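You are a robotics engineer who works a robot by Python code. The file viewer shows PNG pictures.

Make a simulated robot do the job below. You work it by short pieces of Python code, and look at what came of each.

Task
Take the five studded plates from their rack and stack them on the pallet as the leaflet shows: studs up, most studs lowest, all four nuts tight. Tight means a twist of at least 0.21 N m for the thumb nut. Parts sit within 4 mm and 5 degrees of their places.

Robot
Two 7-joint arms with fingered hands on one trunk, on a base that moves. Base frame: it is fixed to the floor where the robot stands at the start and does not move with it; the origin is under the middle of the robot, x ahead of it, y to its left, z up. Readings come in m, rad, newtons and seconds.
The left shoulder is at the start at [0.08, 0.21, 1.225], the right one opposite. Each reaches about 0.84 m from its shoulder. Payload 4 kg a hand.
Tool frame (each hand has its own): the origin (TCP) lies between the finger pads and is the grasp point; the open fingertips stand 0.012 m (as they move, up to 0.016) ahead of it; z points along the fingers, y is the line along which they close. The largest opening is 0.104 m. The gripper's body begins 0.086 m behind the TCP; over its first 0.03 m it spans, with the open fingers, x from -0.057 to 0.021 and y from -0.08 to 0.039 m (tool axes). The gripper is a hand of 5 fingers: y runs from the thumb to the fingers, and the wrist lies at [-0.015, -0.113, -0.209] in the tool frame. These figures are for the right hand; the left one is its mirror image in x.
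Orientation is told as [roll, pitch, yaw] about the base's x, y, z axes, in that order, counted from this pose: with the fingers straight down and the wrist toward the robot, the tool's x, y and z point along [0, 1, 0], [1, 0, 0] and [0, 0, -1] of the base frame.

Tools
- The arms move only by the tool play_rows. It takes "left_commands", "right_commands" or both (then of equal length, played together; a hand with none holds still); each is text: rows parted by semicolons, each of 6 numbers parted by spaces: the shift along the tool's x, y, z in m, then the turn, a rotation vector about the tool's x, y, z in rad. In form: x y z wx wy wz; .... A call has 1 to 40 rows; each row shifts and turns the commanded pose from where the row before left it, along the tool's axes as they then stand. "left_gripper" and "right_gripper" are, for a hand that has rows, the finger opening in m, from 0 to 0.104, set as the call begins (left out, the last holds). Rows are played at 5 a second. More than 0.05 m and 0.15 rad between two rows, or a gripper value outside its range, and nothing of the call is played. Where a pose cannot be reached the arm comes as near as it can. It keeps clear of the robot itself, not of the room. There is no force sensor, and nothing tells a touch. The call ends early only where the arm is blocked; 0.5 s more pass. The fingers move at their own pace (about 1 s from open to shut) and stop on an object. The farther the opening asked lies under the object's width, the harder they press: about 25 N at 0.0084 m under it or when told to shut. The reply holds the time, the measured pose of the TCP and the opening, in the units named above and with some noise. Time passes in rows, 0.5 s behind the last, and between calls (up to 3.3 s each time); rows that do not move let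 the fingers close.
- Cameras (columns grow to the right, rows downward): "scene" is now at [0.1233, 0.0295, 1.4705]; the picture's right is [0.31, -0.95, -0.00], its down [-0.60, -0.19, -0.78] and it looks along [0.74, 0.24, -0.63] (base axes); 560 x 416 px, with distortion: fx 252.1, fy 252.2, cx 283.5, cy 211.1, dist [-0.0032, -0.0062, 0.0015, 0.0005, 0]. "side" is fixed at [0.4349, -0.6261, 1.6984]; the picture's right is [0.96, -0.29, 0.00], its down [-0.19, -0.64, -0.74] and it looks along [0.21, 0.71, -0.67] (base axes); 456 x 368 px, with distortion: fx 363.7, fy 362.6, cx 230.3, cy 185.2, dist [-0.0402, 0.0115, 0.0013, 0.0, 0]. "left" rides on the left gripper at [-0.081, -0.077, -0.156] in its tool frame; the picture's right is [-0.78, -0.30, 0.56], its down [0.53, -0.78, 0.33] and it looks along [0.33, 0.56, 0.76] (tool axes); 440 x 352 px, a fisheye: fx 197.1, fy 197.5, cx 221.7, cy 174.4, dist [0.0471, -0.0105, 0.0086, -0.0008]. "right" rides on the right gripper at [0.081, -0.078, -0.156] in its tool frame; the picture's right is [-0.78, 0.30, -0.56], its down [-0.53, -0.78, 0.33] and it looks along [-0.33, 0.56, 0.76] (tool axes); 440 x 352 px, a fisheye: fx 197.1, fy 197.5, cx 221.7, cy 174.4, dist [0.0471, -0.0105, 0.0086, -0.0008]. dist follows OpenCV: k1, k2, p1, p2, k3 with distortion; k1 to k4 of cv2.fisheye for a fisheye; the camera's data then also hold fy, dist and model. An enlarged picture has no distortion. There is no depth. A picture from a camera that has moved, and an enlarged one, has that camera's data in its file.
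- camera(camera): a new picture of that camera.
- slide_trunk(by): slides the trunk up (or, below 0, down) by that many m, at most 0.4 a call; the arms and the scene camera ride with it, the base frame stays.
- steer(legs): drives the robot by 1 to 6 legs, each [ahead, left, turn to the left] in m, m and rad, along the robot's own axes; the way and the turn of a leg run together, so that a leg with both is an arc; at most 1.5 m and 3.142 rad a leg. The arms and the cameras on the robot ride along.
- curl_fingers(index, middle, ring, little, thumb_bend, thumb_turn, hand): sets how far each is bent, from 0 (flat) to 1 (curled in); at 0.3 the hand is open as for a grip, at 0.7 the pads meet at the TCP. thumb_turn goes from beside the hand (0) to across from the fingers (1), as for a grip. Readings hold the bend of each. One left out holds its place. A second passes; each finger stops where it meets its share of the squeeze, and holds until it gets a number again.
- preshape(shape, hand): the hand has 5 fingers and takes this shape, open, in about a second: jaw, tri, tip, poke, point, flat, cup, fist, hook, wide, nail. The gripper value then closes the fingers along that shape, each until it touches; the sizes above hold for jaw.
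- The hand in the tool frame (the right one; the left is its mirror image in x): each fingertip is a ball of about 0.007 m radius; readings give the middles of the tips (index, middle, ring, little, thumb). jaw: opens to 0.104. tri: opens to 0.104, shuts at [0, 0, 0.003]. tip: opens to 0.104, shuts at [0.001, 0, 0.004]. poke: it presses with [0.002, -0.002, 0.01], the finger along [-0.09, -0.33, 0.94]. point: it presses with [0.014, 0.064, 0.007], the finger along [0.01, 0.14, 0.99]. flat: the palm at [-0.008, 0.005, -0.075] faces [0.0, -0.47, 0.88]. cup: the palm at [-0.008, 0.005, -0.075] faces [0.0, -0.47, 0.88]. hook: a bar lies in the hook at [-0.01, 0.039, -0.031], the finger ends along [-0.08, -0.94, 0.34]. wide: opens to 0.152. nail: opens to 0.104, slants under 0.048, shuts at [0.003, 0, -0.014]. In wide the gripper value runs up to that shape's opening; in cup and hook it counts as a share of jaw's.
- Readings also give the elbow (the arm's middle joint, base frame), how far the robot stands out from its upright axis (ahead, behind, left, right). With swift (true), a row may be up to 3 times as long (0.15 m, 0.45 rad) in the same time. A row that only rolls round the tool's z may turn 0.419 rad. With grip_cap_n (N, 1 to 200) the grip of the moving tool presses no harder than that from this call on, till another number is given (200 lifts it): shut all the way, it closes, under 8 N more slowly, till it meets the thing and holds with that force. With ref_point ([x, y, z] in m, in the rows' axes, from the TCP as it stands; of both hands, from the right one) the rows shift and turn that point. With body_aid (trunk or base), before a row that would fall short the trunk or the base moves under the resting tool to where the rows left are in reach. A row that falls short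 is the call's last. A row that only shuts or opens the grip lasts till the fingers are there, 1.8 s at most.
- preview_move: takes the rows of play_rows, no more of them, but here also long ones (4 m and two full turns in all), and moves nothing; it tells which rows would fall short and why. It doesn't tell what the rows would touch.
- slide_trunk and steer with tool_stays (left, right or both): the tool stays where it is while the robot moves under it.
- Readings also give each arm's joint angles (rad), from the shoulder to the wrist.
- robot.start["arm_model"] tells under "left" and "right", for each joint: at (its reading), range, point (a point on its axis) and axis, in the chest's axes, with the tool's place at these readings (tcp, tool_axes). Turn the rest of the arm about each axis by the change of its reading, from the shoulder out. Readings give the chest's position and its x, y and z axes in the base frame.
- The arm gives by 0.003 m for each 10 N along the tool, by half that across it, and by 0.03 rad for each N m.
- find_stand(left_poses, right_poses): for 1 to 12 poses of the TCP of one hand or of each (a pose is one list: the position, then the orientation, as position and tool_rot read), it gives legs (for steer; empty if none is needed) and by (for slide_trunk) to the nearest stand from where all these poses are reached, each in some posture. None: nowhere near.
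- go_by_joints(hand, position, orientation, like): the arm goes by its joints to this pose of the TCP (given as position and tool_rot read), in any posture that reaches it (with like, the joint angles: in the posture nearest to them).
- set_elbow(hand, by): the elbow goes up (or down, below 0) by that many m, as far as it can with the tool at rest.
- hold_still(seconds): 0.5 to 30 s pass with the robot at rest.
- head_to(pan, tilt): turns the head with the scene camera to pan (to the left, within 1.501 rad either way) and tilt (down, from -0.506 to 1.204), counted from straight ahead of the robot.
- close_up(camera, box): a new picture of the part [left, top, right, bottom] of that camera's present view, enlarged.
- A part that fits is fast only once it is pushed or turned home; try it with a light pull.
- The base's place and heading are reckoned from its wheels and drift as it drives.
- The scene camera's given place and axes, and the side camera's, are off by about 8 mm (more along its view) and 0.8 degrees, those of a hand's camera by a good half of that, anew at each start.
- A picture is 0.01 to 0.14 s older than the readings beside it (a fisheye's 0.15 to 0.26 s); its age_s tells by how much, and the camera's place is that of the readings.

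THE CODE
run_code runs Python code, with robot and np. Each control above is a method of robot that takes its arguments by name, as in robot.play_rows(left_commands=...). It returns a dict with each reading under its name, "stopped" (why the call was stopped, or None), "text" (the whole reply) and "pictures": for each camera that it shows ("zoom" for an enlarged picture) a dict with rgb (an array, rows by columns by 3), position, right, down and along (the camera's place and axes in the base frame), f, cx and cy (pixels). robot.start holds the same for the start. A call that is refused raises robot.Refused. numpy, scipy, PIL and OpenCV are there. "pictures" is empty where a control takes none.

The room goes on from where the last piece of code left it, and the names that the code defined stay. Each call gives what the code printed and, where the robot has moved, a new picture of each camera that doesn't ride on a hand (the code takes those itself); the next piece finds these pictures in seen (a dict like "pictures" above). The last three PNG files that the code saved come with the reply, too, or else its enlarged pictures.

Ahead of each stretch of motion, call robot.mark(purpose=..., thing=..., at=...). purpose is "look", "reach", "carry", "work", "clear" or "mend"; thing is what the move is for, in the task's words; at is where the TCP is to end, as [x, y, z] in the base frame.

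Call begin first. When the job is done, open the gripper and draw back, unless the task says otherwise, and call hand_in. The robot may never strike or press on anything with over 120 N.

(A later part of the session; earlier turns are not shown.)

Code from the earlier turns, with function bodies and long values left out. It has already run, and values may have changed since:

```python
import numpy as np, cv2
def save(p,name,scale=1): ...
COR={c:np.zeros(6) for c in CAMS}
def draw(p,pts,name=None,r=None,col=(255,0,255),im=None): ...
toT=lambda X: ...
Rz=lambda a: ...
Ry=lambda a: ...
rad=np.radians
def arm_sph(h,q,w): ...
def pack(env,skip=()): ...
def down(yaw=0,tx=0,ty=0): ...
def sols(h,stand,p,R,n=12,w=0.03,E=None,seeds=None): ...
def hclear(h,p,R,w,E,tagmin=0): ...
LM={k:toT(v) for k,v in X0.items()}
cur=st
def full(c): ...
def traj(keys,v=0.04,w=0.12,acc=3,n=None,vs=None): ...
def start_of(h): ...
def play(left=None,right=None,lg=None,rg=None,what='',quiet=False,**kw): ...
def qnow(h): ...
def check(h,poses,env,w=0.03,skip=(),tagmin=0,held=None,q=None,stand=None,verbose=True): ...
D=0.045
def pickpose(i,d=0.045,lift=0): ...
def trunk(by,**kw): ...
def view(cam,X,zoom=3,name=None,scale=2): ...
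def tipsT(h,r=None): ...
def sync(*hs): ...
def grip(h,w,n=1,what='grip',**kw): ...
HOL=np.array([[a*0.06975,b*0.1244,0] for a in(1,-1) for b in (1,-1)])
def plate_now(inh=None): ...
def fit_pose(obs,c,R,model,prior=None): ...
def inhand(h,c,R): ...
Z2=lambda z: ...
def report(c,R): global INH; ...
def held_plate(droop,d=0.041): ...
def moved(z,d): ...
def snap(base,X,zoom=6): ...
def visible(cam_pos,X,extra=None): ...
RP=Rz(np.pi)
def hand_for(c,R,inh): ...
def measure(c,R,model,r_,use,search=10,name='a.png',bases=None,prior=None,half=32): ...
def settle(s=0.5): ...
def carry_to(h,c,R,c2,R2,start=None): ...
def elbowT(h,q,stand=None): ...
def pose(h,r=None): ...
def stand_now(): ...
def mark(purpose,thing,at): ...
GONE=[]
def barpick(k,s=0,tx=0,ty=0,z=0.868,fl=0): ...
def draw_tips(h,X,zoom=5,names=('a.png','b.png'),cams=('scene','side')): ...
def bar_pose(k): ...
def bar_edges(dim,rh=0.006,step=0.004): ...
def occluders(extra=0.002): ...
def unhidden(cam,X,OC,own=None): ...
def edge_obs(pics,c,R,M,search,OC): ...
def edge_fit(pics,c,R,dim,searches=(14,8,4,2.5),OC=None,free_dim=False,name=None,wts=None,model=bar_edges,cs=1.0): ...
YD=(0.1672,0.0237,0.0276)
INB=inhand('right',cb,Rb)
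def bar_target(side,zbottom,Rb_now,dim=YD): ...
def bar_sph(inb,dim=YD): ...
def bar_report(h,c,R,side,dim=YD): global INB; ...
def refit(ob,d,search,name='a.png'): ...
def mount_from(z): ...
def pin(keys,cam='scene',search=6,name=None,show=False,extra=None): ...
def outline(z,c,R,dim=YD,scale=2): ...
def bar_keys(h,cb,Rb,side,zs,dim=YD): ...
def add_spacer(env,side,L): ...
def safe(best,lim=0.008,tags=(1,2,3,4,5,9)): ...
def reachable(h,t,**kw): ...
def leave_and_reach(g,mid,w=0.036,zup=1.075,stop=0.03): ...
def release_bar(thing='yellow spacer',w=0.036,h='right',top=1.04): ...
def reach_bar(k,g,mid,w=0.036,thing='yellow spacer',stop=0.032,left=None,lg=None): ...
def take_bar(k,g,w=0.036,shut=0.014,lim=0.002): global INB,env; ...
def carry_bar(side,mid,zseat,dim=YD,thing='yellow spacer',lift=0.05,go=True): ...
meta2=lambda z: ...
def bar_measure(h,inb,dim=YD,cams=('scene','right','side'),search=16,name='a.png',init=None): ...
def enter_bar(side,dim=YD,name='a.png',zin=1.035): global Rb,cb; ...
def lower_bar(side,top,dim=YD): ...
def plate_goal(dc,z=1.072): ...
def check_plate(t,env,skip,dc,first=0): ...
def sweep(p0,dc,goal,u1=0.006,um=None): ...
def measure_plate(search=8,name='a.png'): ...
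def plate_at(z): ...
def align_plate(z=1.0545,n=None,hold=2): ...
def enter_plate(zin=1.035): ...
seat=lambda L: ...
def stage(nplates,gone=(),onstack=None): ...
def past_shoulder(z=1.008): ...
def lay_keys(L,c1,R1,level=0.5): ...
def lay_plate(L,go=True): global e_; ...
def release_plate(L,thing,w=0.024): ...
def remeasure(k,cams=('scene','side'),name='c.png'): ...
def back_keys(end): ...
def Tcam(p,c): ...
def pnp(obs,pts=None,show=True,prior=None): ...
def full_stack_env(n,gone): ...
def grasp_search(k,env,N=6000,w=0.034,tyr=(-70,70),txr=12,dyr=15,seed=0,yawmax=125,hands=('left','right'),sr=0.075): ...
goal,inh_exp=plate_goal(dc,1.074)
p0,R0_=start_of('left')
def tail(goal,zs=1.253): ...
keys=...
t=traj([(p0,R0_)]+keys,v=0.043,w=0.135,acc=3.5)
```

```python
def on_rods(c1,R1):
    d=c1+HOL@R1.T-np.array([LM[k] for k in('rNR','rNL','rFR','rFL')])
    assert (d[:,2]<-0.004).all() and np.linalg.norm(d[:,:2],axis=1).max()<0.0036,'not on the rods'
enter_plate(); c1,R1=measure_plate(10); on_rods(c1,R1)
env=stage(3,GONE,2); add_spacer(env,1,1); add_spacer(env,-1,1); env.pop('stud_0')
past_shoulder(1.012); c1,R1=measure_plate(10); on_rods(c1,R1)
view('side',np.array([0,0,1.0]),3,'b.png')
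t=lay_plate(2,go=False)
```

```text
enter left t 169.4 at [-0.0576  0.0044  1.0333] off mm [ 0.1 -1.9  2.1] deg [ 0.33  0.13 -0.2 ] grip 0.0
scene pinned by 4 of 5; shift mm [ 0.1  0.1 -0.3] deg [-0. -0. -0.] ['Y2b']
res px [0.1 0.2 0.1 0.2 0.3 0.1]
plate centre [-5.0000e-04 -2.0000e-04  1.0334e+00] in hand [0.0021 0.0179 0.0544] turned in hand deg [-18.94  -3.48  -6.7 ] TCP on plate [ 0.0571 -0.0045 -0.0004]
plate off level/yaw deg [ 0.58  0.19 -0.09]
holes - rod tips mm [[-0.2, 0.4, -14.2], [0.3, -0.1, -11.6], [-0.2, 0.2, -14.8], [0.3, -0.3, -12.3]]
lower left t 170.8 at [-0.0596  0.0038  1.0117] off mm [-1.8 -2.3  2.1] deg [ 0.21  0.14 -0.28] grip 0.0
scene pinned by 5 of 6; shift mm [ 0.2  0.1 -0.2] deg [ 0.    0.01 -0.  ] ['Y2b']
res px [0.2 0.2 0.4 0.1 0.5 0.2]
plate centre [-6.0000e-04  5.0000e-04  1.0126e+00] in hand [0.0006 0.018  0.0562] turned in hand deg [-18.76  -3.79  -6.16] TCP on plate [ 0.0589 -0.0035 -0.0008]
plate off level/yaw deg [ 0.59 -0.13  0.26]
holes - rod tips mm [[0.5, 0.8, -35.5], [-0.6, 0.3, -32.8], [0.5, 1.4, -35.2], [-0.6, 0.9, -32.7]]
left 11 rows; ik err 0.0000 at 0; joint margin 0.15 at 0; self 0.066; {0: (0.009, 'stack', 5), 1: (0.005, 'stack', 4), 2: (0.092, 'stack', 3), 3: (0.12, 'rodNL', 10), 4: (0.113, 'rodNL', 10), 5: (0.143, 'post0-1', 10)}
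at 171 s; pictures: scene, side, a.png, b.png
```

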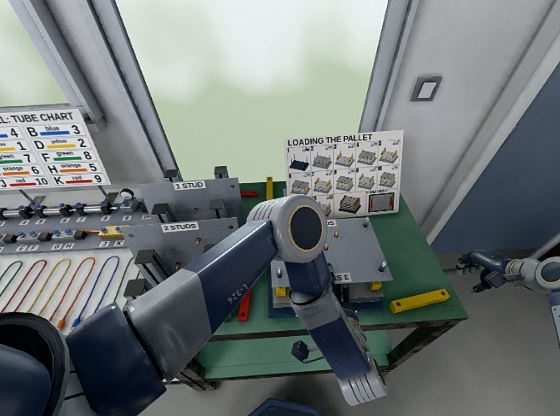

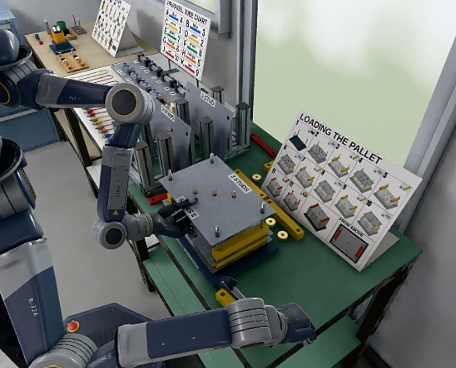

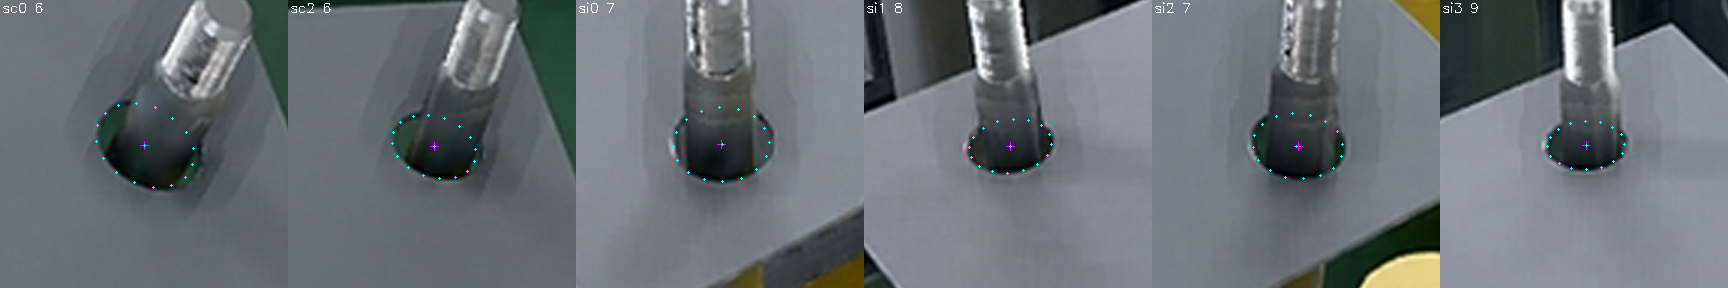

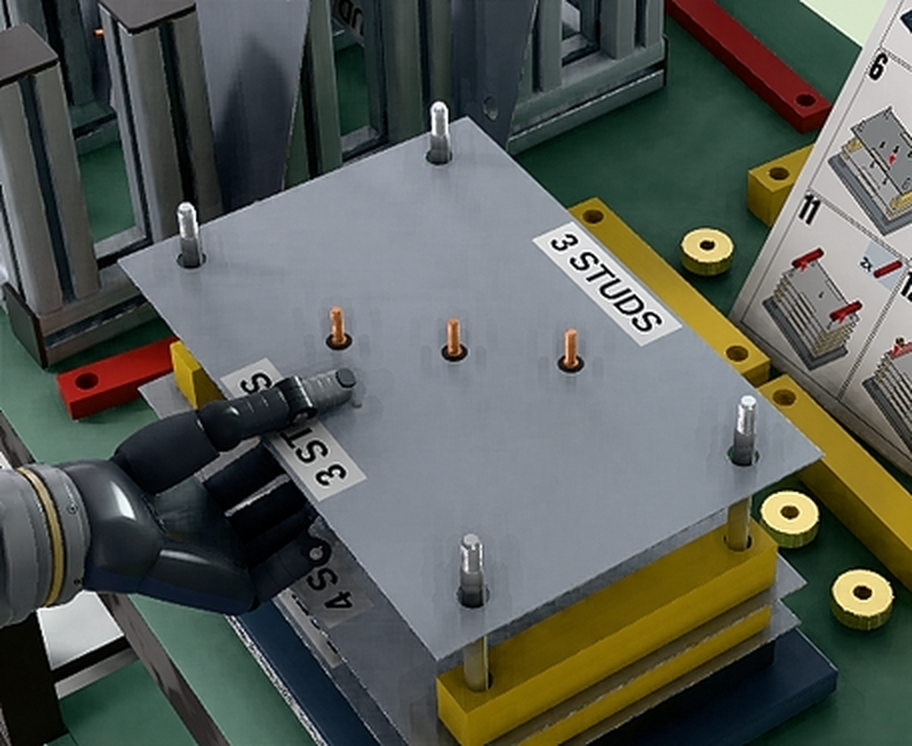

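```python
seat=lambda L:0.8988+L*0.0295
lay_plate(2)
c1,R1=measure(plate_at(seat(2)+0.009),Ry(rad(4.5))@RP,HOL,0.0065,{'side':[0,1,2,3],'scene':[0,2]},10,half=48,name=None); report(c1,R1); X=c1+HOL@R1.T; print(X.round(4))
assert X[2:,2].max()<seat(2)+0.006 and X[:2,2].max()<seat(2)+0.02
release_plate(2,'plate with 3 studs',0.025)
```

```text
left 11 rows; ik err 0.0000 at 0; joint margin 0.15 at 0; self 0.066; {0: (0.01, 'stack', 5), 1: (0.005, 'stack', 4), 2: (0.093, 'stack', 3), 3: (0.12, 'rodNL', 10), 4: (0.113, 'rodNL', 10), 5: (0.143, 'post0-1', 10)}
lay left t 173.3 at [-0.0592  0.0031  0.9707] off mm [-0.9 -2.4  3.5] deg [ 0.24 -0.64 -0.14] grip 0.0
res px [0.4 0.1 0.2 0.1 0.4 0.4]
plate centre [-0.0016 -0.002   0.9665] in hand [ 0.0003 -0.0025  0.0579] turned in hand deg [ 1.32 -4.74 -5.83] TCP on plate [ 0.0577 -0.0052 -0.0009]
[[-0.0706 -0.1266  0.9726]
 [-0.0715  0.1222  0.9728]
 [ 0.0683 -0.1261  0.9603]
 [ 0.0674  0.1227  0.9604]]
left 10 rows; ik err 0.0000 at 9; joint margin 0.25 at 9; self 0.029; {0: (0.001, 'stack', 1), 1: (-0.0, 'stack', 1), 2: (0.102, 'stack', 1), 3: (0.12, 'rodNL', 1), 4: (0.121, 'rodNL', 3), 5: (0.133, 'rodNL', 8)}
release left t 175.5 at [-0.1404  0.0044  0.9752] off mm [-2.2 -1.1  4. ] deg [-0.07  0.02 -0.03] grip 0.0271
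res px [0.5 0.1 0.5 0.1 0.7 0.2]
[[-0.0723 -0.126   0.9585]
 [-0.0721  0.1228  0.9591]
 [ 0.0672 -0.1261  0.9587]
 [ 0.0674  0.1227  0.9592]]
at 176 s; pictures: scene, side, b.png, a.png
```

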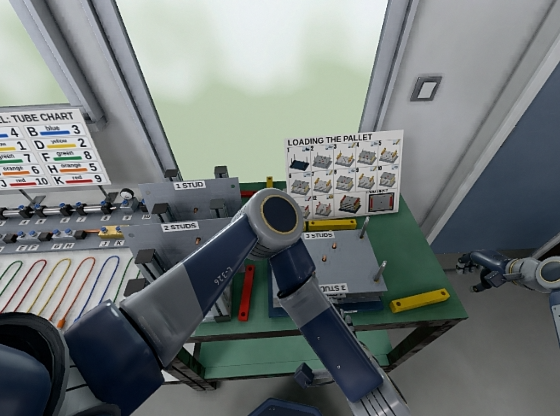

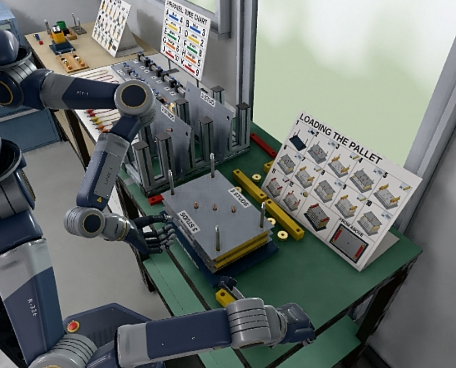

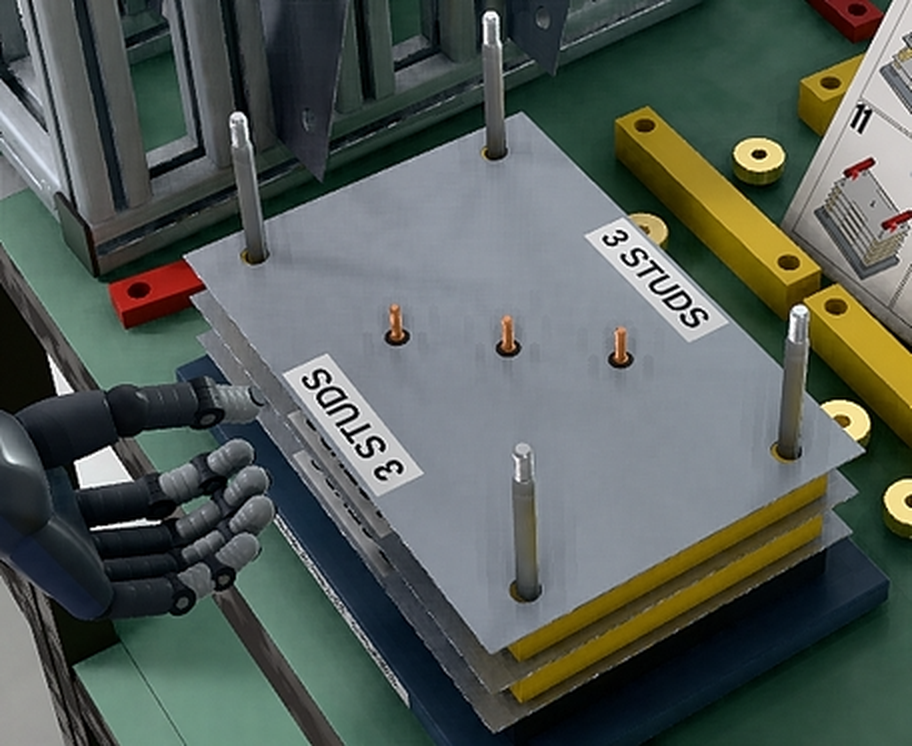

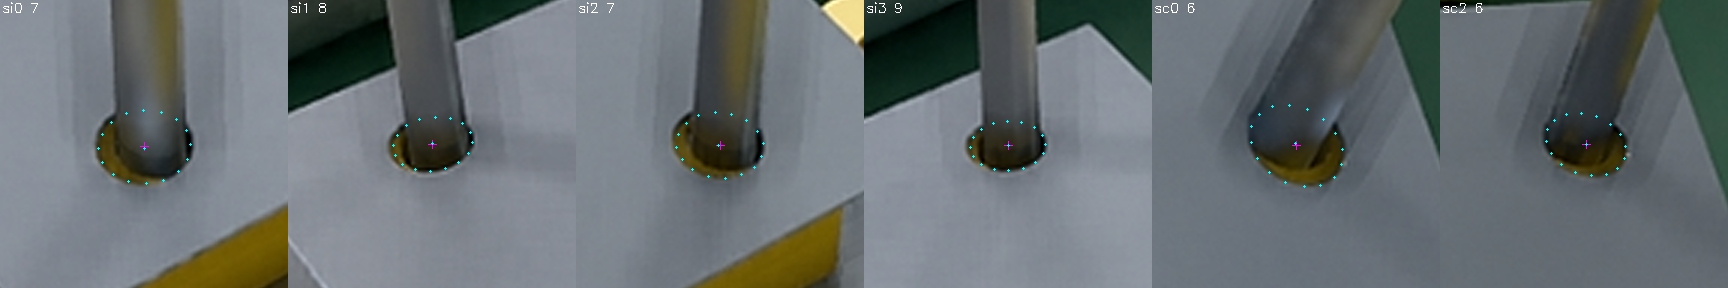

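```python
env=stage(3,GONE); TOP=0.959; sync()
def nut_boxes(env):
    for k in ('N1','N2','N3','N4'):
        if k in env:
            c=env.pop(k)[0]
            for j in range(3): env['%s_%d'%(k,j)]=(c,Rz(j*np.pi/3),np.array([0.0150,0.0085,0.008]))
nut_boxes(env)
sl=stand_now()[:3]+(1.245,)
for k,ss,tys in (('Y2',(-0.042,-0.038,-0.034,0.018,0.02),(-15,-8,0,5)),('Y1',(0.012,0.016,0.02,0.025,0.03),(0,5,8,12))):
    for s in ss:
        row=[]
        for ty in tys:
            g=barpick(k,s,0,ty,0.869); E=pack(env,('table',k))
            d0=hclear('right',g[0],g[1],0.035,E,0); d1=hclear('right',g[0],g[1],0.035,E,1)
            o=sols('right',sl,g[0],g[1],1,E=E,seeds=[np.array([0.5,1.2,-1.3,0.7,1.2,-1.0,-0.3])])
            row.append('ty%d: %.3f %s, %.3f %s, arm %s'%(ty,d0[0],d0[1],d1[0],d1[1],'%.3f'%o[0][3] if o else '-'))
        print(k,s,' | '.join(row))
```

```text
Y2 -0.042 ty-15: 0.010 leaflet, 0.018 leaflet, arm 0.033 | ty-8: 0.010 leaflet, 0.019 leaflet, arm 0.021 | ty0: 0.011 leaflet, 0.020 leaflet, arm 0.011 | ty5: 0.009 rodFR, 0.009 rodFR, arm 0.007
Y2 -0.038 ty-15: 0.008 N3_1, 0.018 leaflet, arm 0.031 | ty-8: 0.008 N3_1, 0.019 leaflet, arm 0.019 | ty0: 0.008 N3_1, 0.020 leaflet, arm 0.011 | ty5: 0.006 rodFR, 0.006 rodFR, arm 0.006
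Y2 -0.034 ty-15: 0.004 N3_1, 0.018 leaflet, arm 0.029 | ty-8: 0.005 N3_1, 0.019 leaflet, arm 0.018 | ty0: 0.005 N3_1, 0.019 rodFR, arm 0.010 | ty5: 0.002 rodFR, 0.002 rodFR, arm 0.003
Y2 0.018 ty-15: 0.008 N3_2, 0.020 rodFR, arm 0.014 | ty-8: -0.000 rodFR, -0.000 rodFR, arm 0.004 | ty0: -0.019 rodFR, -0.019 rodFR, arm -0.010 | ty5: -0.024 rodFR, -0.024 rodFR, arm -0.016
Y2 0.02 ty-15: 0.009 N3_2, 0.019 rodFR, arm 0.014 | ty-8: -0.002 rodFR, -0.002 rodFR, arm 0.003 | ty0: -0.020 rodFR, -0.020 rodFR, arm -0.010 | ty5: -0.024 rodFR, -0.024 rodFR, arm -0.017
Y1 0.012 ty0: -0.002 rodFL, -0.002 rodFL, arm -0.006 | ty5: 0.003 N1_2, 0.012 rodFL, arm 0.008 | ty8: 0.003 N1_2, 0.014 leaflet, arm 0.016 | ty12: 0.002 N1_2, 0.014 leaflet, arm 0.029
Y1 0.016 ty0: 0.001 rodFL, 0.001 rodFL, arm -0.003 | ty5: 0.005 leaflet, 0.015 leaflet, arm 0.011 | ty8: 0.005 leaflet, 0.014 leaflet, arm 0.020 | ty12: 0.005 leaflet, 0.014 leaflet, arm 0.032
Y1 0.02 ty0: 0.005 rodFL, 0.005 rodFL, arm -0.000 | ty5: 0.005 leaflet, 0.015 leaflet, arm 0.015 | ty8: 0.005 leaflet, 0.015 leaflet, arm 0.024 | ty12: 0.005 leaflet, 0.014 leaflet, arm 0.035
Y1 0.025 ty0: 0.006 leaflet, 0.009 rodFL, arm 0.004 | ty5: 0.006 leaflet, 0.015 leaflet, arm 0.019 | ty8: 0.005 leaflet, 0.015 leaflet, arm 0.029 | ty12: 0.005 leaflet, 0.014 leaflet, arm 0.033
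Y1 0.03 ty0: 0.006 leaflet, 0.013 rodFL, arm 0.008 | ty5: 0.006 leaflet, 0.015 leaflet, arm 0.024 | ty8: 0.006 leaflet, 0.015 leaflet, arm 0.033 | ty12: 0.005 leaflet, 0.015 leaflet, arm 0.030
at 176 s; pictures: none, as the robot has not moved
```

```python
DZ=0.04
pre2=pickpose(2,D,0.08); wait2=(pre2[0]+[0,0,DZ],pre2[1])
tl=traj([start_of('left')]+back_keys(wait2),v=0.045,w=0.14)
Ql,best=check('left',tl,env,0.04); safe(best); reachable('left',tl)
g=barpick('Y2',-0.038,0,-3,0.867); hi=(g[0]+[0,0,0.034+DZ],g[1])
tr_=traj([start_of('right'),(np.array([0.0,-0.33,1.05]),down(0)),(np.array([0.14,-0.17,1.09]),down(0)),(g[0]+[-0.004,-0.004,0.17],g[1]),hi],v=0.04)
print(len(tl),len(tr_)); tr_=[start_of('right')]*(len(tl)+6-len(tr_))+tr_
Qr,best=check('right',tr_,env,0.034); safe(best); reachable('right',tr_)
sl=stand_now()[:3]+(stand_now()[3]-DZ,)
check('right',[(g[0]+[0,0,0.034],g[1]),g],env,0.034,q=Qr[-1],stand=sl)
def arms_gap(Ql,Qr):
    out=[]
    for i in range(max(len(Ql),len(Qr))):
        a,_=arm_sph('left',Ql[min(i,len(Ql)-1)],0.04); b,_=arm_sph('right',Qr[min(i,len(Qr)-1)],0.04)
        out.append((np.linalg.norm(a[:,None,:3]-b[None,:,:3],axis=2)-a[:,None,3]-b[None,:,3]).min())
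    return np.round(out,2)
print(arms_gap(Ql,Qr))
inb=(g[1].T@(bar_pose('Y2')[0]-g[0]),g[1].T@bar_pose('Y2')[1]); dR=Rz(rad(4.3)); inb=(dR@inb[0],dR@inb[1])
for side in(1,-1):
    tg=hand_for(*bar_target(side,TOP,down(np.pi/2)@inb[1]),inb); print(side,hclear('right',*tg,0.034,pack(env),0)[:3],hclear('right',*tg,0.034,pack(env),1)[:3])
```

```text
left 30 rows; ik err 0.0000 at 2; joint margin 0.21 at 6; self 0.030; {0: (0.031, 'stack', 0), 1: (0.068, 'stack', 0), 2: (0.154, 'stack', 0), 3: (0.2, 'rodNL', 0), 4: (0.159, 'rodNL', 0), 5: (0.164, 'rodNL', 0)}
30 19
right 36 rows; ik err 0.0000 at 0; joint margin 0.56 at 35; self 0.230; {0: (0.046, 'leaflet', 35), 1: (0.054, 'leaflet', 35), 2: (0.068, 'rodFR', 35), 3: (0.072, 'rodFL', 35), 4: (0.071, 'rodNR', 35), 5: (0.116, 'rodNR', 35)}
right 2 rows; ik err 0.0000 at 1; joint margin 0.45 at 1; self 0.227; {0: (0.005, 'table', 1), 1: (0.019, 'leaflet', 1), 2: (0.028, 'stack', 1), 3: (0.052, 'rodFL', 1), 4: (0.016, 'rodNR', 1), 5: (0.084, 'rodNR', 1)}
[0.11 0.1  0.08 0.08 0.08 0.09 0.11 0.13 0.15 0.18 0.2  0.22 0.23 0.25
 0.27 0.28 0.3  0.3  0.3  0.3  0.3  0.3  0.3  0.3  0.3  0.3  0.3  0.3
 0.3  0.27 0.25 0.24 0.26 0.28 0.28 0.28]
1 (np.float64(0.004883943869562235), 'stack', np.int64(0)) (np.float64(0.011168462533257862), 'rodNL', np.int64(1))
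-1 (np.float64(0.004255968373972447), 'stack', np.int64(0)) (np.float64(0.01081107536389023), 'rodNR', np.int64(1))
at 176 s; pictures: scene, side
```

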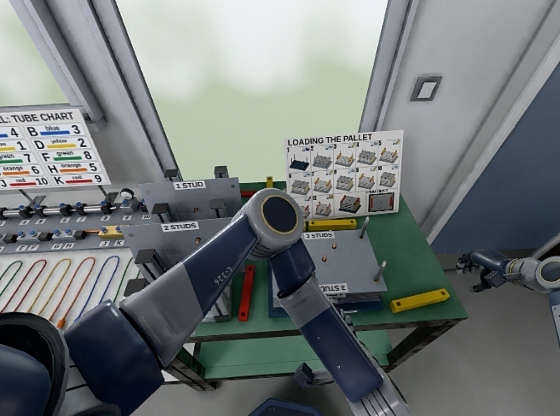

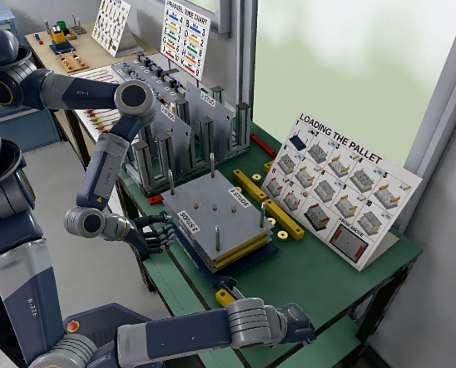

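```python
mark('reach','yellow spacer',g[0])
play(left=tl,right=tr_,lg=0.04,rg=0.034,what='to Y2')
trunk(-DZ); sync(); print(pose('right')[0].round(4),g[0].round(4),toT(cur['right_elbow']).round(3))
check('right',traj([start_of('right'),g],v=0.014,acc=1.5),env,0.034)
draw(Z2(full('right')),tipsT('right'),'a.png'); view('side',g[0],5,'b.png')
```

```text
to Y2 left t 183.8 at [0.0637 0.3646 1.1575] off mm [ 1.5 -1.7 -1.4] deg [-0.    0.01 -0.2 ] grip 0.0398
to Y2 right t 183.8 at [ 0.1986 -0.0401  0.9423] off mm [ 0.8 -2.5  1.3] deg [-0.1  -0.28 -0.39] grip 0.0358
trunk [-0.4775  0.1464 -0.2327  1.2745]
[ 0.1983 -0.0396  0.903 ] [ 0.1978 -0.0376  0.867 ] [-0.192 -0.156  1.144]
right 5 rows; ik err 0.0000 at 4; joint margin 0.46 at 4; self 0.231; {0: (0.005, 'table', 4), 1: (0.019, 'leaflet', 4), 2: (0.028, 'stack', 4), 3: (0.052, 'rodFL', 4), 4: (0.017, 'rodNR', 4), 5: (0.085, 'rodNR', 4)}
at 185 s; pictures: scene, side, a.png, b.png
```

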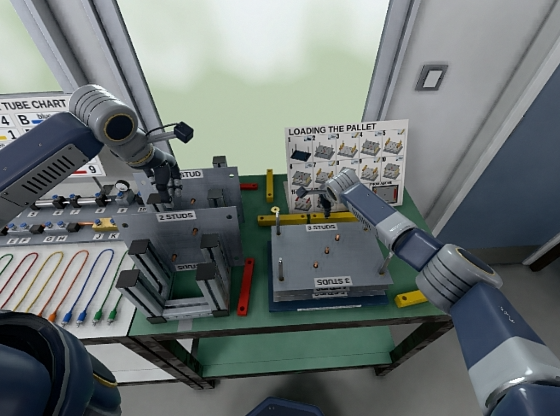

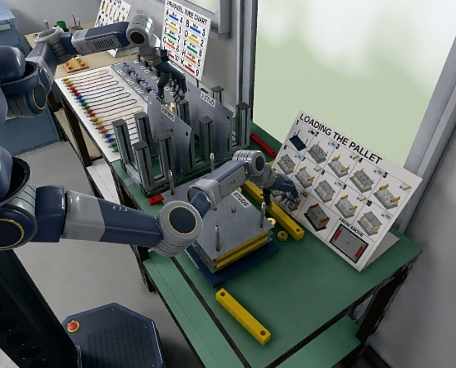

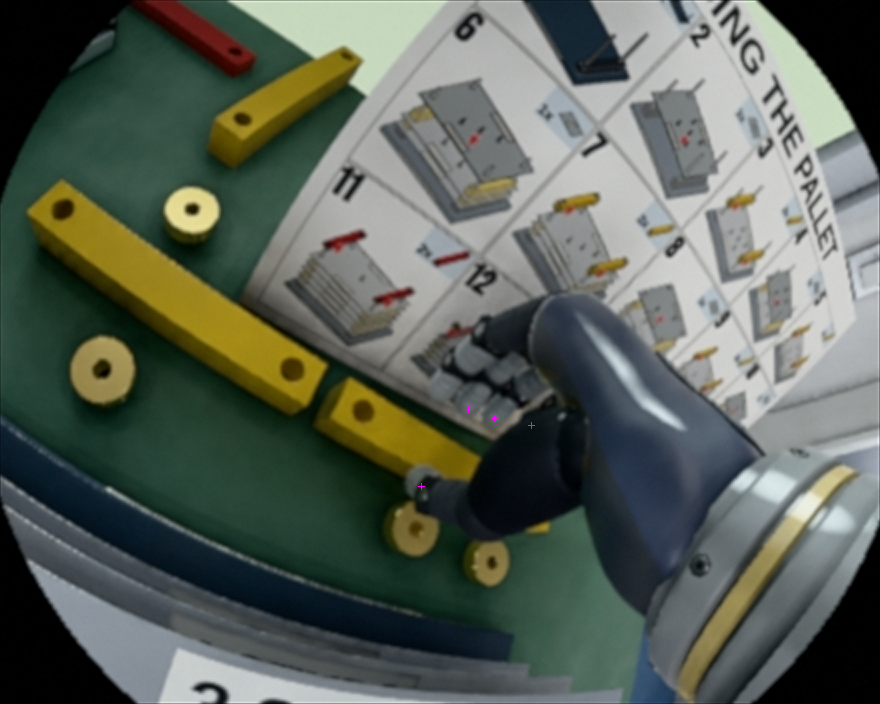

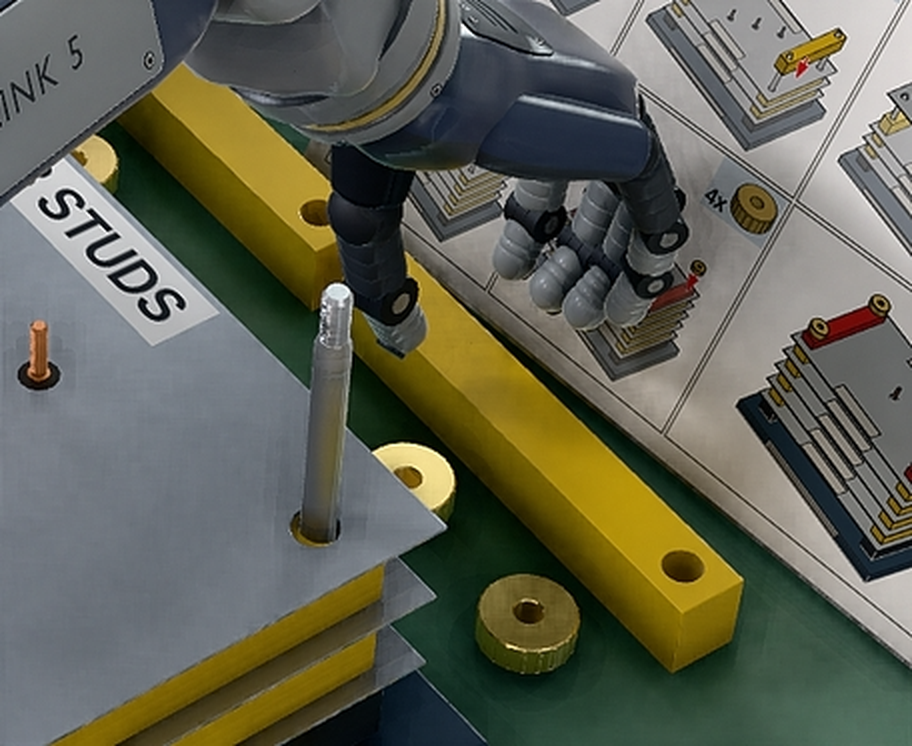

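```python
take_bar('Y2',g,0.034)
save(full('right'),'c.png',2)
mid=[(np.array([0.19,-0.045,1.05]),down(rad(2),0,rad(-3))),(np.array([0.10,-0.09,1.115]),down(rad(40),0,rad(-3))),(np.array([-0.025,-0.12,1.10]),down(rad(86),0,rad(-3)))]
carry_bar(-1,mid,TOP)
cb,Rb=bar_measure('right',INB,search=26); bar_report('right',cb,Rb,-1)
```

```text
right 5 rows; ik err 0.0000 at 4; joint margin 0.46 at 4; self 0.231; {0: (0.005, 'table', 4), 1: (0.019, 'leaflet', 4), 2: (0.028, 'stack', 4), 3: (0.052, 'rodFL', 4), 4: (0.017, 'rodNR', 4), 5: (0.085, 'rodNR', 4)}
down Y2 right t 186.4 at [ 0.1978 -0.0374  0.8673] off mm [-0.1  0.3  0.3] deg [-0.16 -0.23  0.13] grip 0.0344
grip right t 187.7 at [ 0.1982 -0.0384  0.867 ] off mm [ 0.4 -0.8  0. ] deg [-0.16 -0.23  0.13] grip 0.0185
[0.62, 0.62, 0.63, 0.65, 0.64, 1.0] [[0.0063, 0.0178, 0.0039], [-0.0116, 0.0175, 0.0046], [-0.028, 0.0173, -0.0005], [-0.0429, 0.0151, -0.012], [0.0011, -0.0147, 0.0029]]
right 19 rows; ik err 0.0000 at 17; joint margin 0.29 at 17; self 0.239; {0: (0.023, 'N3_1', 0), 1: (0.034, 'leaflet', 0), 2: (0.047, 'stack', 0), 3: (0.052, 'rodFL', 0), 4: (0.03, 'rodNR', 0), 5: (0.09, 'rodNR', 0), 9: (0.01, 'Y1', 0)}
carry right t 193.0 at [-0.0364 -0.1271  1.0733] off mm [ 1.4 -2.5 -1.5] deg [-0.06  0.18  0.31] grip 0.0185
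scene pinned by 10 of 10; shift mm [-0.1 -0.  -0.1] deg [ 0.01 -0.    0.  ] []
right pinned by 5 of 5; shift mm [ 0.7 -1.2  1.2] deg [-0.11  0.01  0.29] []
edges [('scene', 84), ('scene', 63), ('right', 42), ('right', 73)] median px 0.27 sd mm [0.09 0.06 0.09] deg [0.25 0.06 0.05] 
in hand [-0.0411  0.0016 -0.0063] off deg [0.29 4.59 1.88] hole mouths - tips mm [[2.7, 0.6, 13.1], [2.2, 5.2, 1.9]]
at 193 s; pictures: scene, side, c.png, a.png
```

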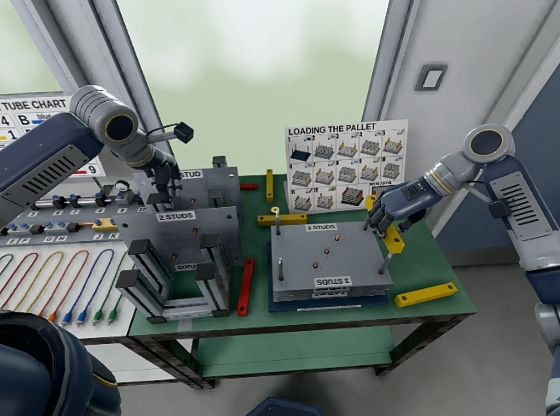

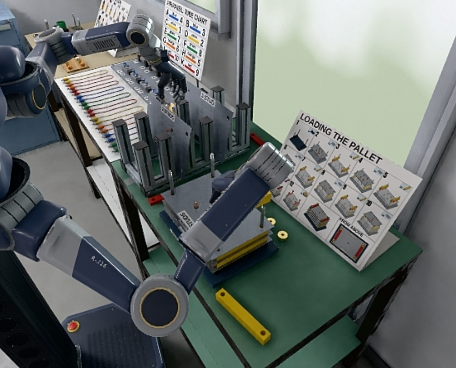

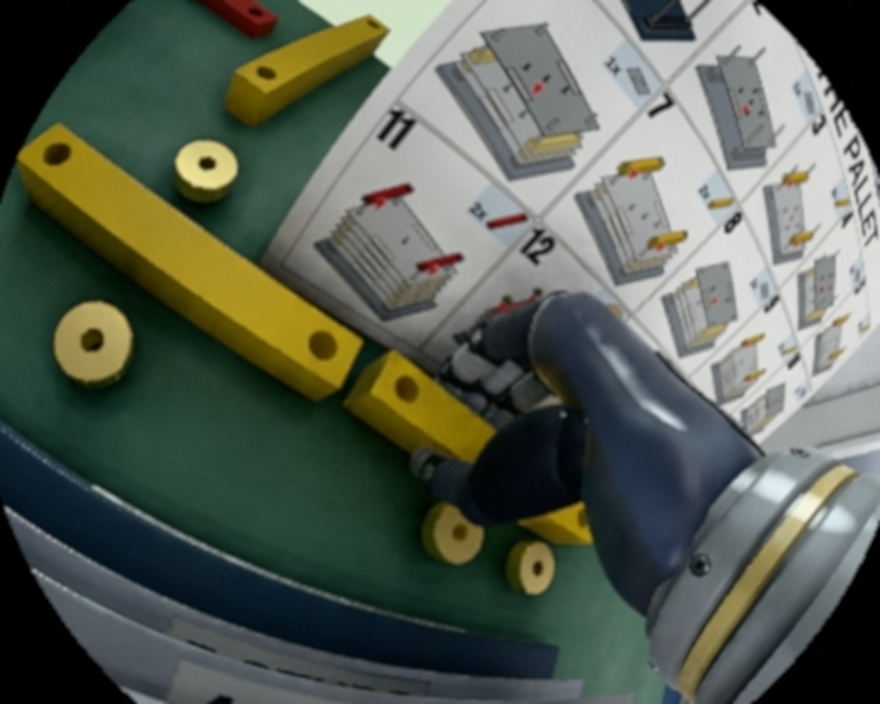

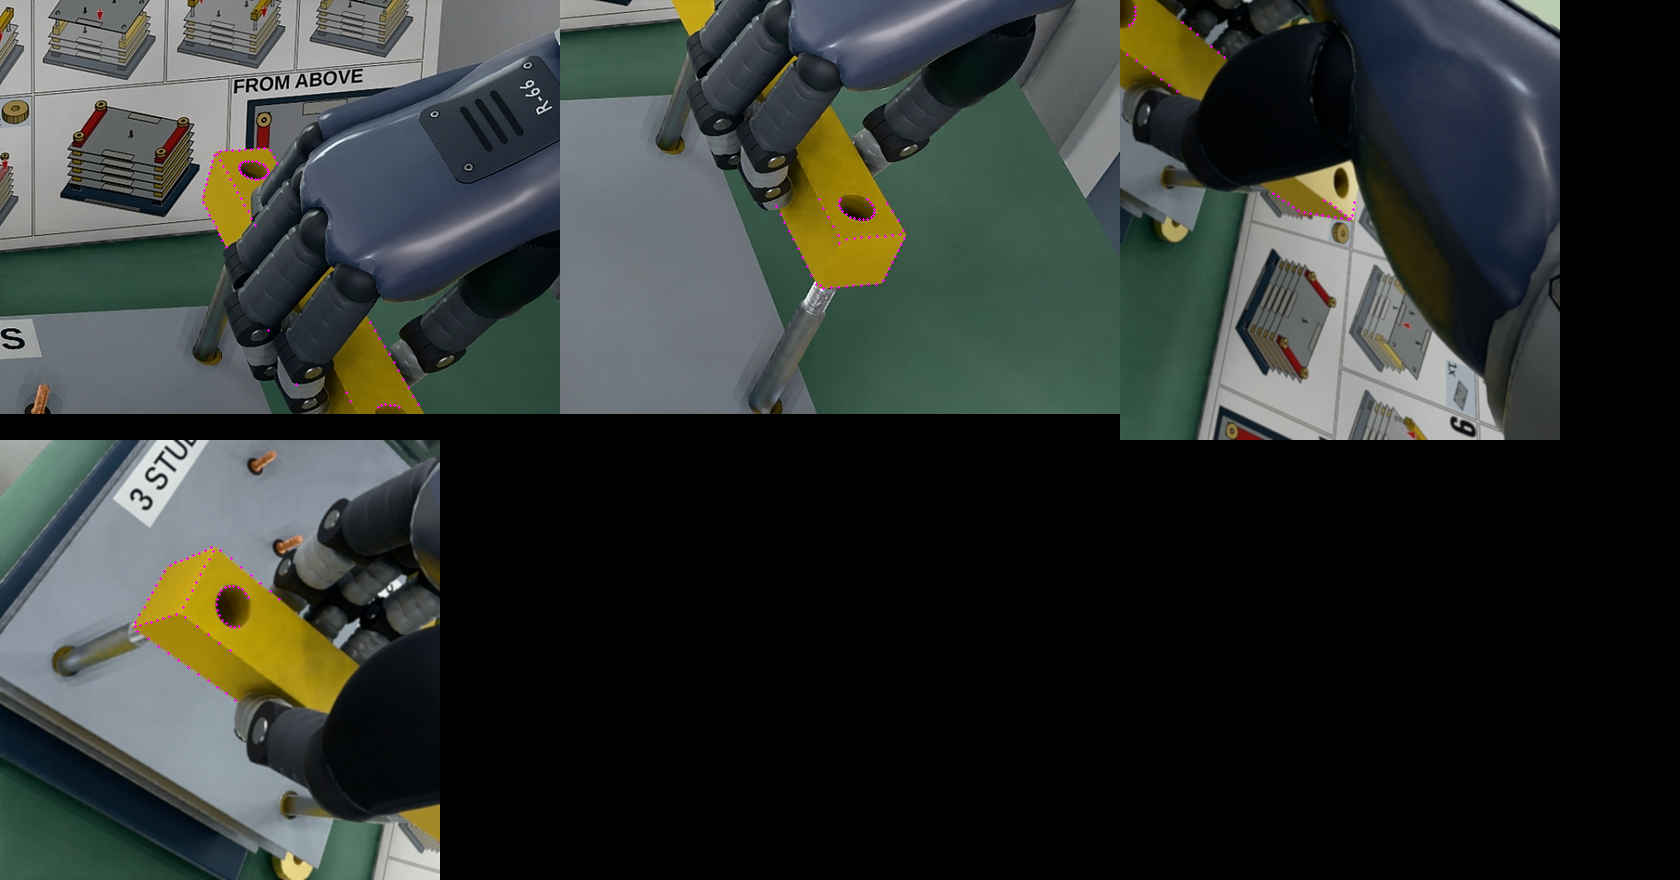

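```python
def align_bar(side,z=1.054,dim=YD,search=14):
    global cb,Rb
    K=bar_keys('right',cb,Rb,side,[z],dim)
    t=traj([start_of('right')]+K,v=0.008,w=0.025,acc=1.5)
    play(right=t+[t[-1]],what='align')
    cb,Rb=bar_measure('right',INB,dim,search=search); bar_report('right',cb,Rb,side,dim)
align_bar(-1)
tg=hand_for(*bar_target(-1,TOP,Rb),INB); print(hclear('right',*tg,0.034,pack(env),0)[:3],hclear('right',*tg,0.034,pack(env),1)[:3])
```

```text
align right t 194.3 at [-0.0421 -0.1258  1.0714] off mm [-0.4  0.3  0. ] deg [ 0.13 -0.07 -0.01] grip 0.0185
scene pinned by 10 of 10; shift mm [-0.1 -0.  -0.1] deg [ 0. -0.  0.] []
right pinned by 2 of 5; shift mm [-10.8   3.4  -3.8] deg [-0.66 -1.71 -0.01] ['Y7a', 'R1a', 'p1TR']
edges [('scene', 78), ('scene', 69), ('right', 26), ('right', 20)] median px 0.30 sd mm [0.11 0.09 0.13] deg [0.3  0.08 0.06] 
in hand [-0.0413  0.0009 -0.0067] off deg [-0.02 -0.04 -0.47] hole mouths - tips mm [[-1.6, 2.4, 9.4], [-1.7, 1.3, 9.4]]
(np.float64(0.0032157889585292376), 'stack', np.int64(0)) (np.float64(0.003964473483983315), 'rodNR', np.int64(1))
at 194 s; pictures: scene, side, a.png
```

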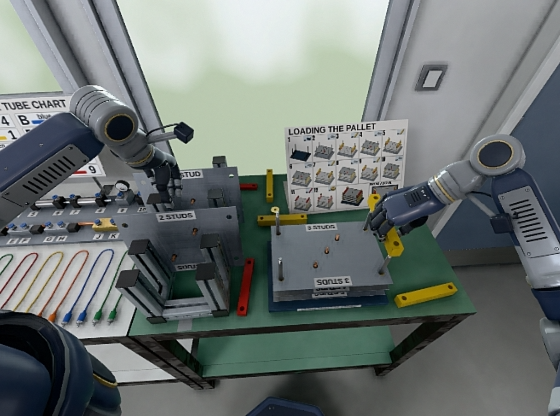

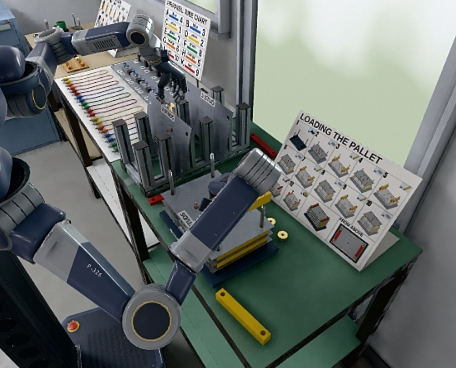

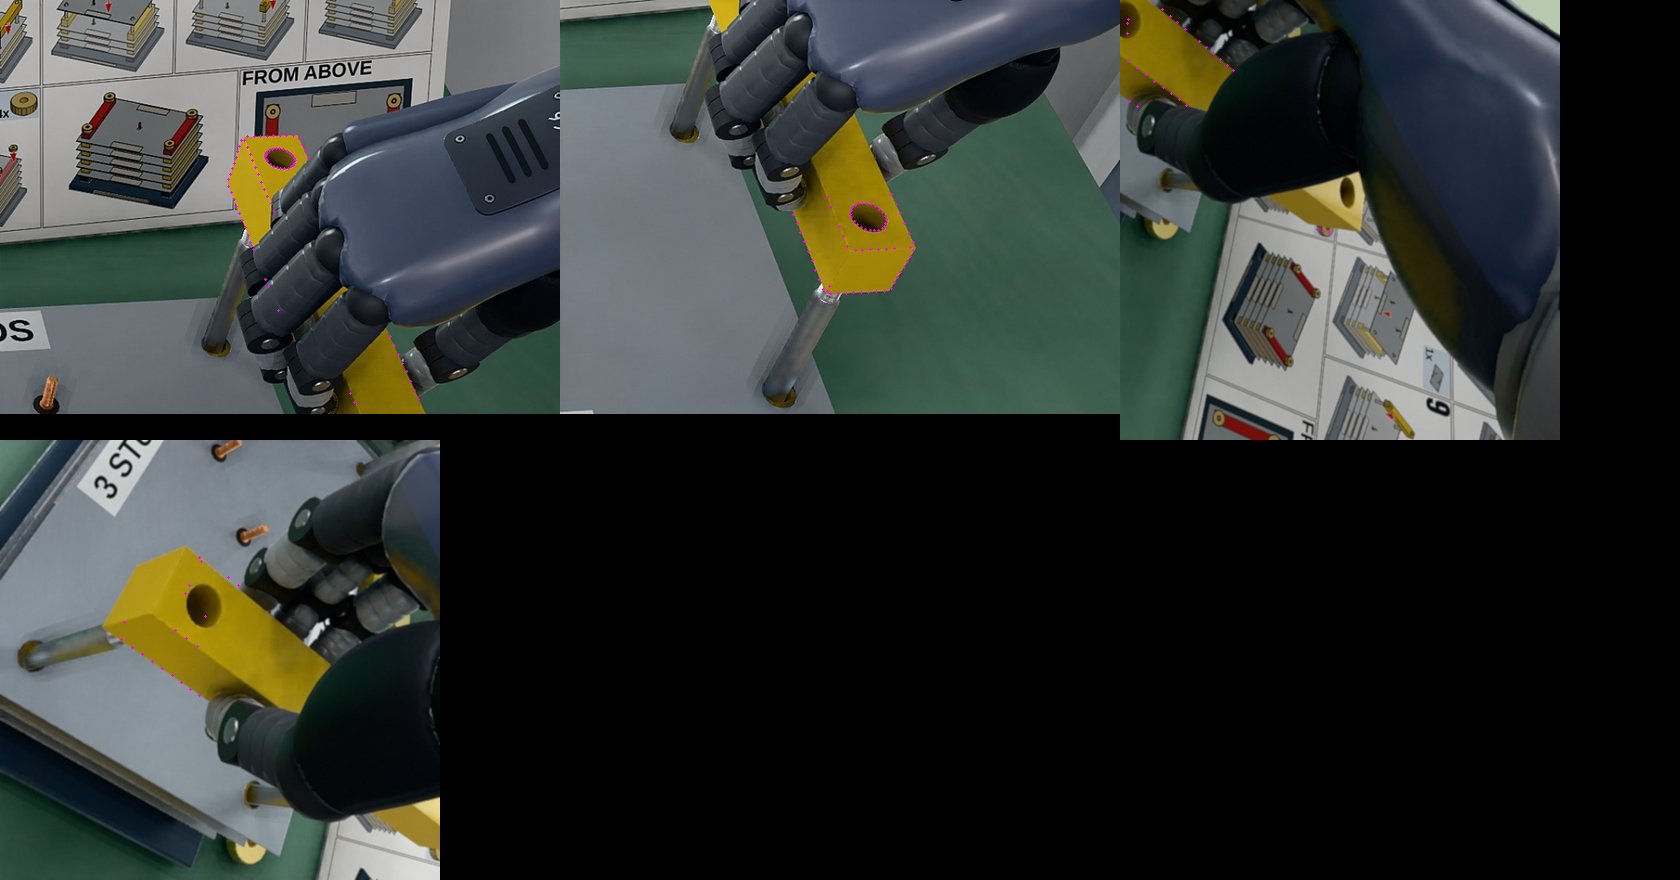

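```python
b=full('right'); COR['right']=mount_from(moved(b,np.r_[0.0007,-0.0011,0.0008,rad([-0.09,0.02,0.33])]))
_pin=pin
def pin(keys,cam='scene',search=6,name=None,**kw):
    b=_pin(keys,cam,search,name); d=_pin.d if hasattr(_pin,'d') and False else pin.d
    if cam!='scene' and (pin.n<4 or np.linalg.norm(d[:3])>0.004 or np.linalg.norm(d[3:])>rad(0.7)):
        print('   fit rejected'); b=full(cam); b['pinned']=True
    return b
def lower_bar(side,top,dim=YD,gap=0.001,lim=0.005):
    zs=[z for z in (1.024,top+0.018) if top+0.006<z<1.03]; zs=sorted(set(zs),reverse=True)+[top+gap]
    K=bar_keys('right',cb,Rb,side,zs,dim)
    t=traj([start_of('right')]+K,v=0.02,acc=3,vs=([0.006,0.02,0.008] if len(zs)==3 else [0.006,0.007][:len(zs)]))
    e=pose('right')[0]-start_of('right')[0]
    Q,best=check('right',[(p+e,R) for p,R in t],env,0.02); safe(best,lim)
    play(right=t,what='lower')
enter_bar(-1); lower_bar(-1,TOP,gap=0.003,lim=0.003)
save(Z2(view('scene',np.array([0,-0.124,0.99]),4)),'b.png')
```

```text
enter right t 195.9 at [-0.0382 -0.1296  1.0487] off mm [ 1.9 -1.3 -1.6] deg [ 0.04  0.   -0.14] grip 0.0185
scene pinned by 10 of 10; shift mm [ 0.1  0.  -0.1] deg [-0.  0. -0.] []
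right pinned by 4 of 4; shift mm [-0.6  0.7  0.8] deg [-0.19 -0.12 -0.07] []
edges [('scene', 79), ('scene', 73), ('right', 49), ('right', 60)] median px 0.43 sd mm [0.1  0.08 0.11] deg [0.27 0.08 0.06] 
in hand [-0.0393  0.0014 -0.0068] off deg [-0.14  0.19  0.2 ] hole mouths - tips mm [[0.2, -1.6, -13.3], [0.2, -1.1, -13.9]]
right 9 rows; ik err 0.0000 at 0; joint margin 0.29 at 0; self 0.290; {0: (0.006, 'stack', 8), 1: (0.007, 'rodNR', 8), 2: (0.053, 'rodNR', 8), 3: (0.114, 'rodNR', 8), 4: (0.133, 'rodNR', 8), 5: (0.244, 'rodNR', 0)}
lower right t 198.2 at [-0.0399 -0.1254  0.9764] off mm [ 0.4  1.4 -2.7] deg [-0.1   0.2   0.06] grip 0.018
at 198 s; pictures: scene, side, a.png, b.png
```

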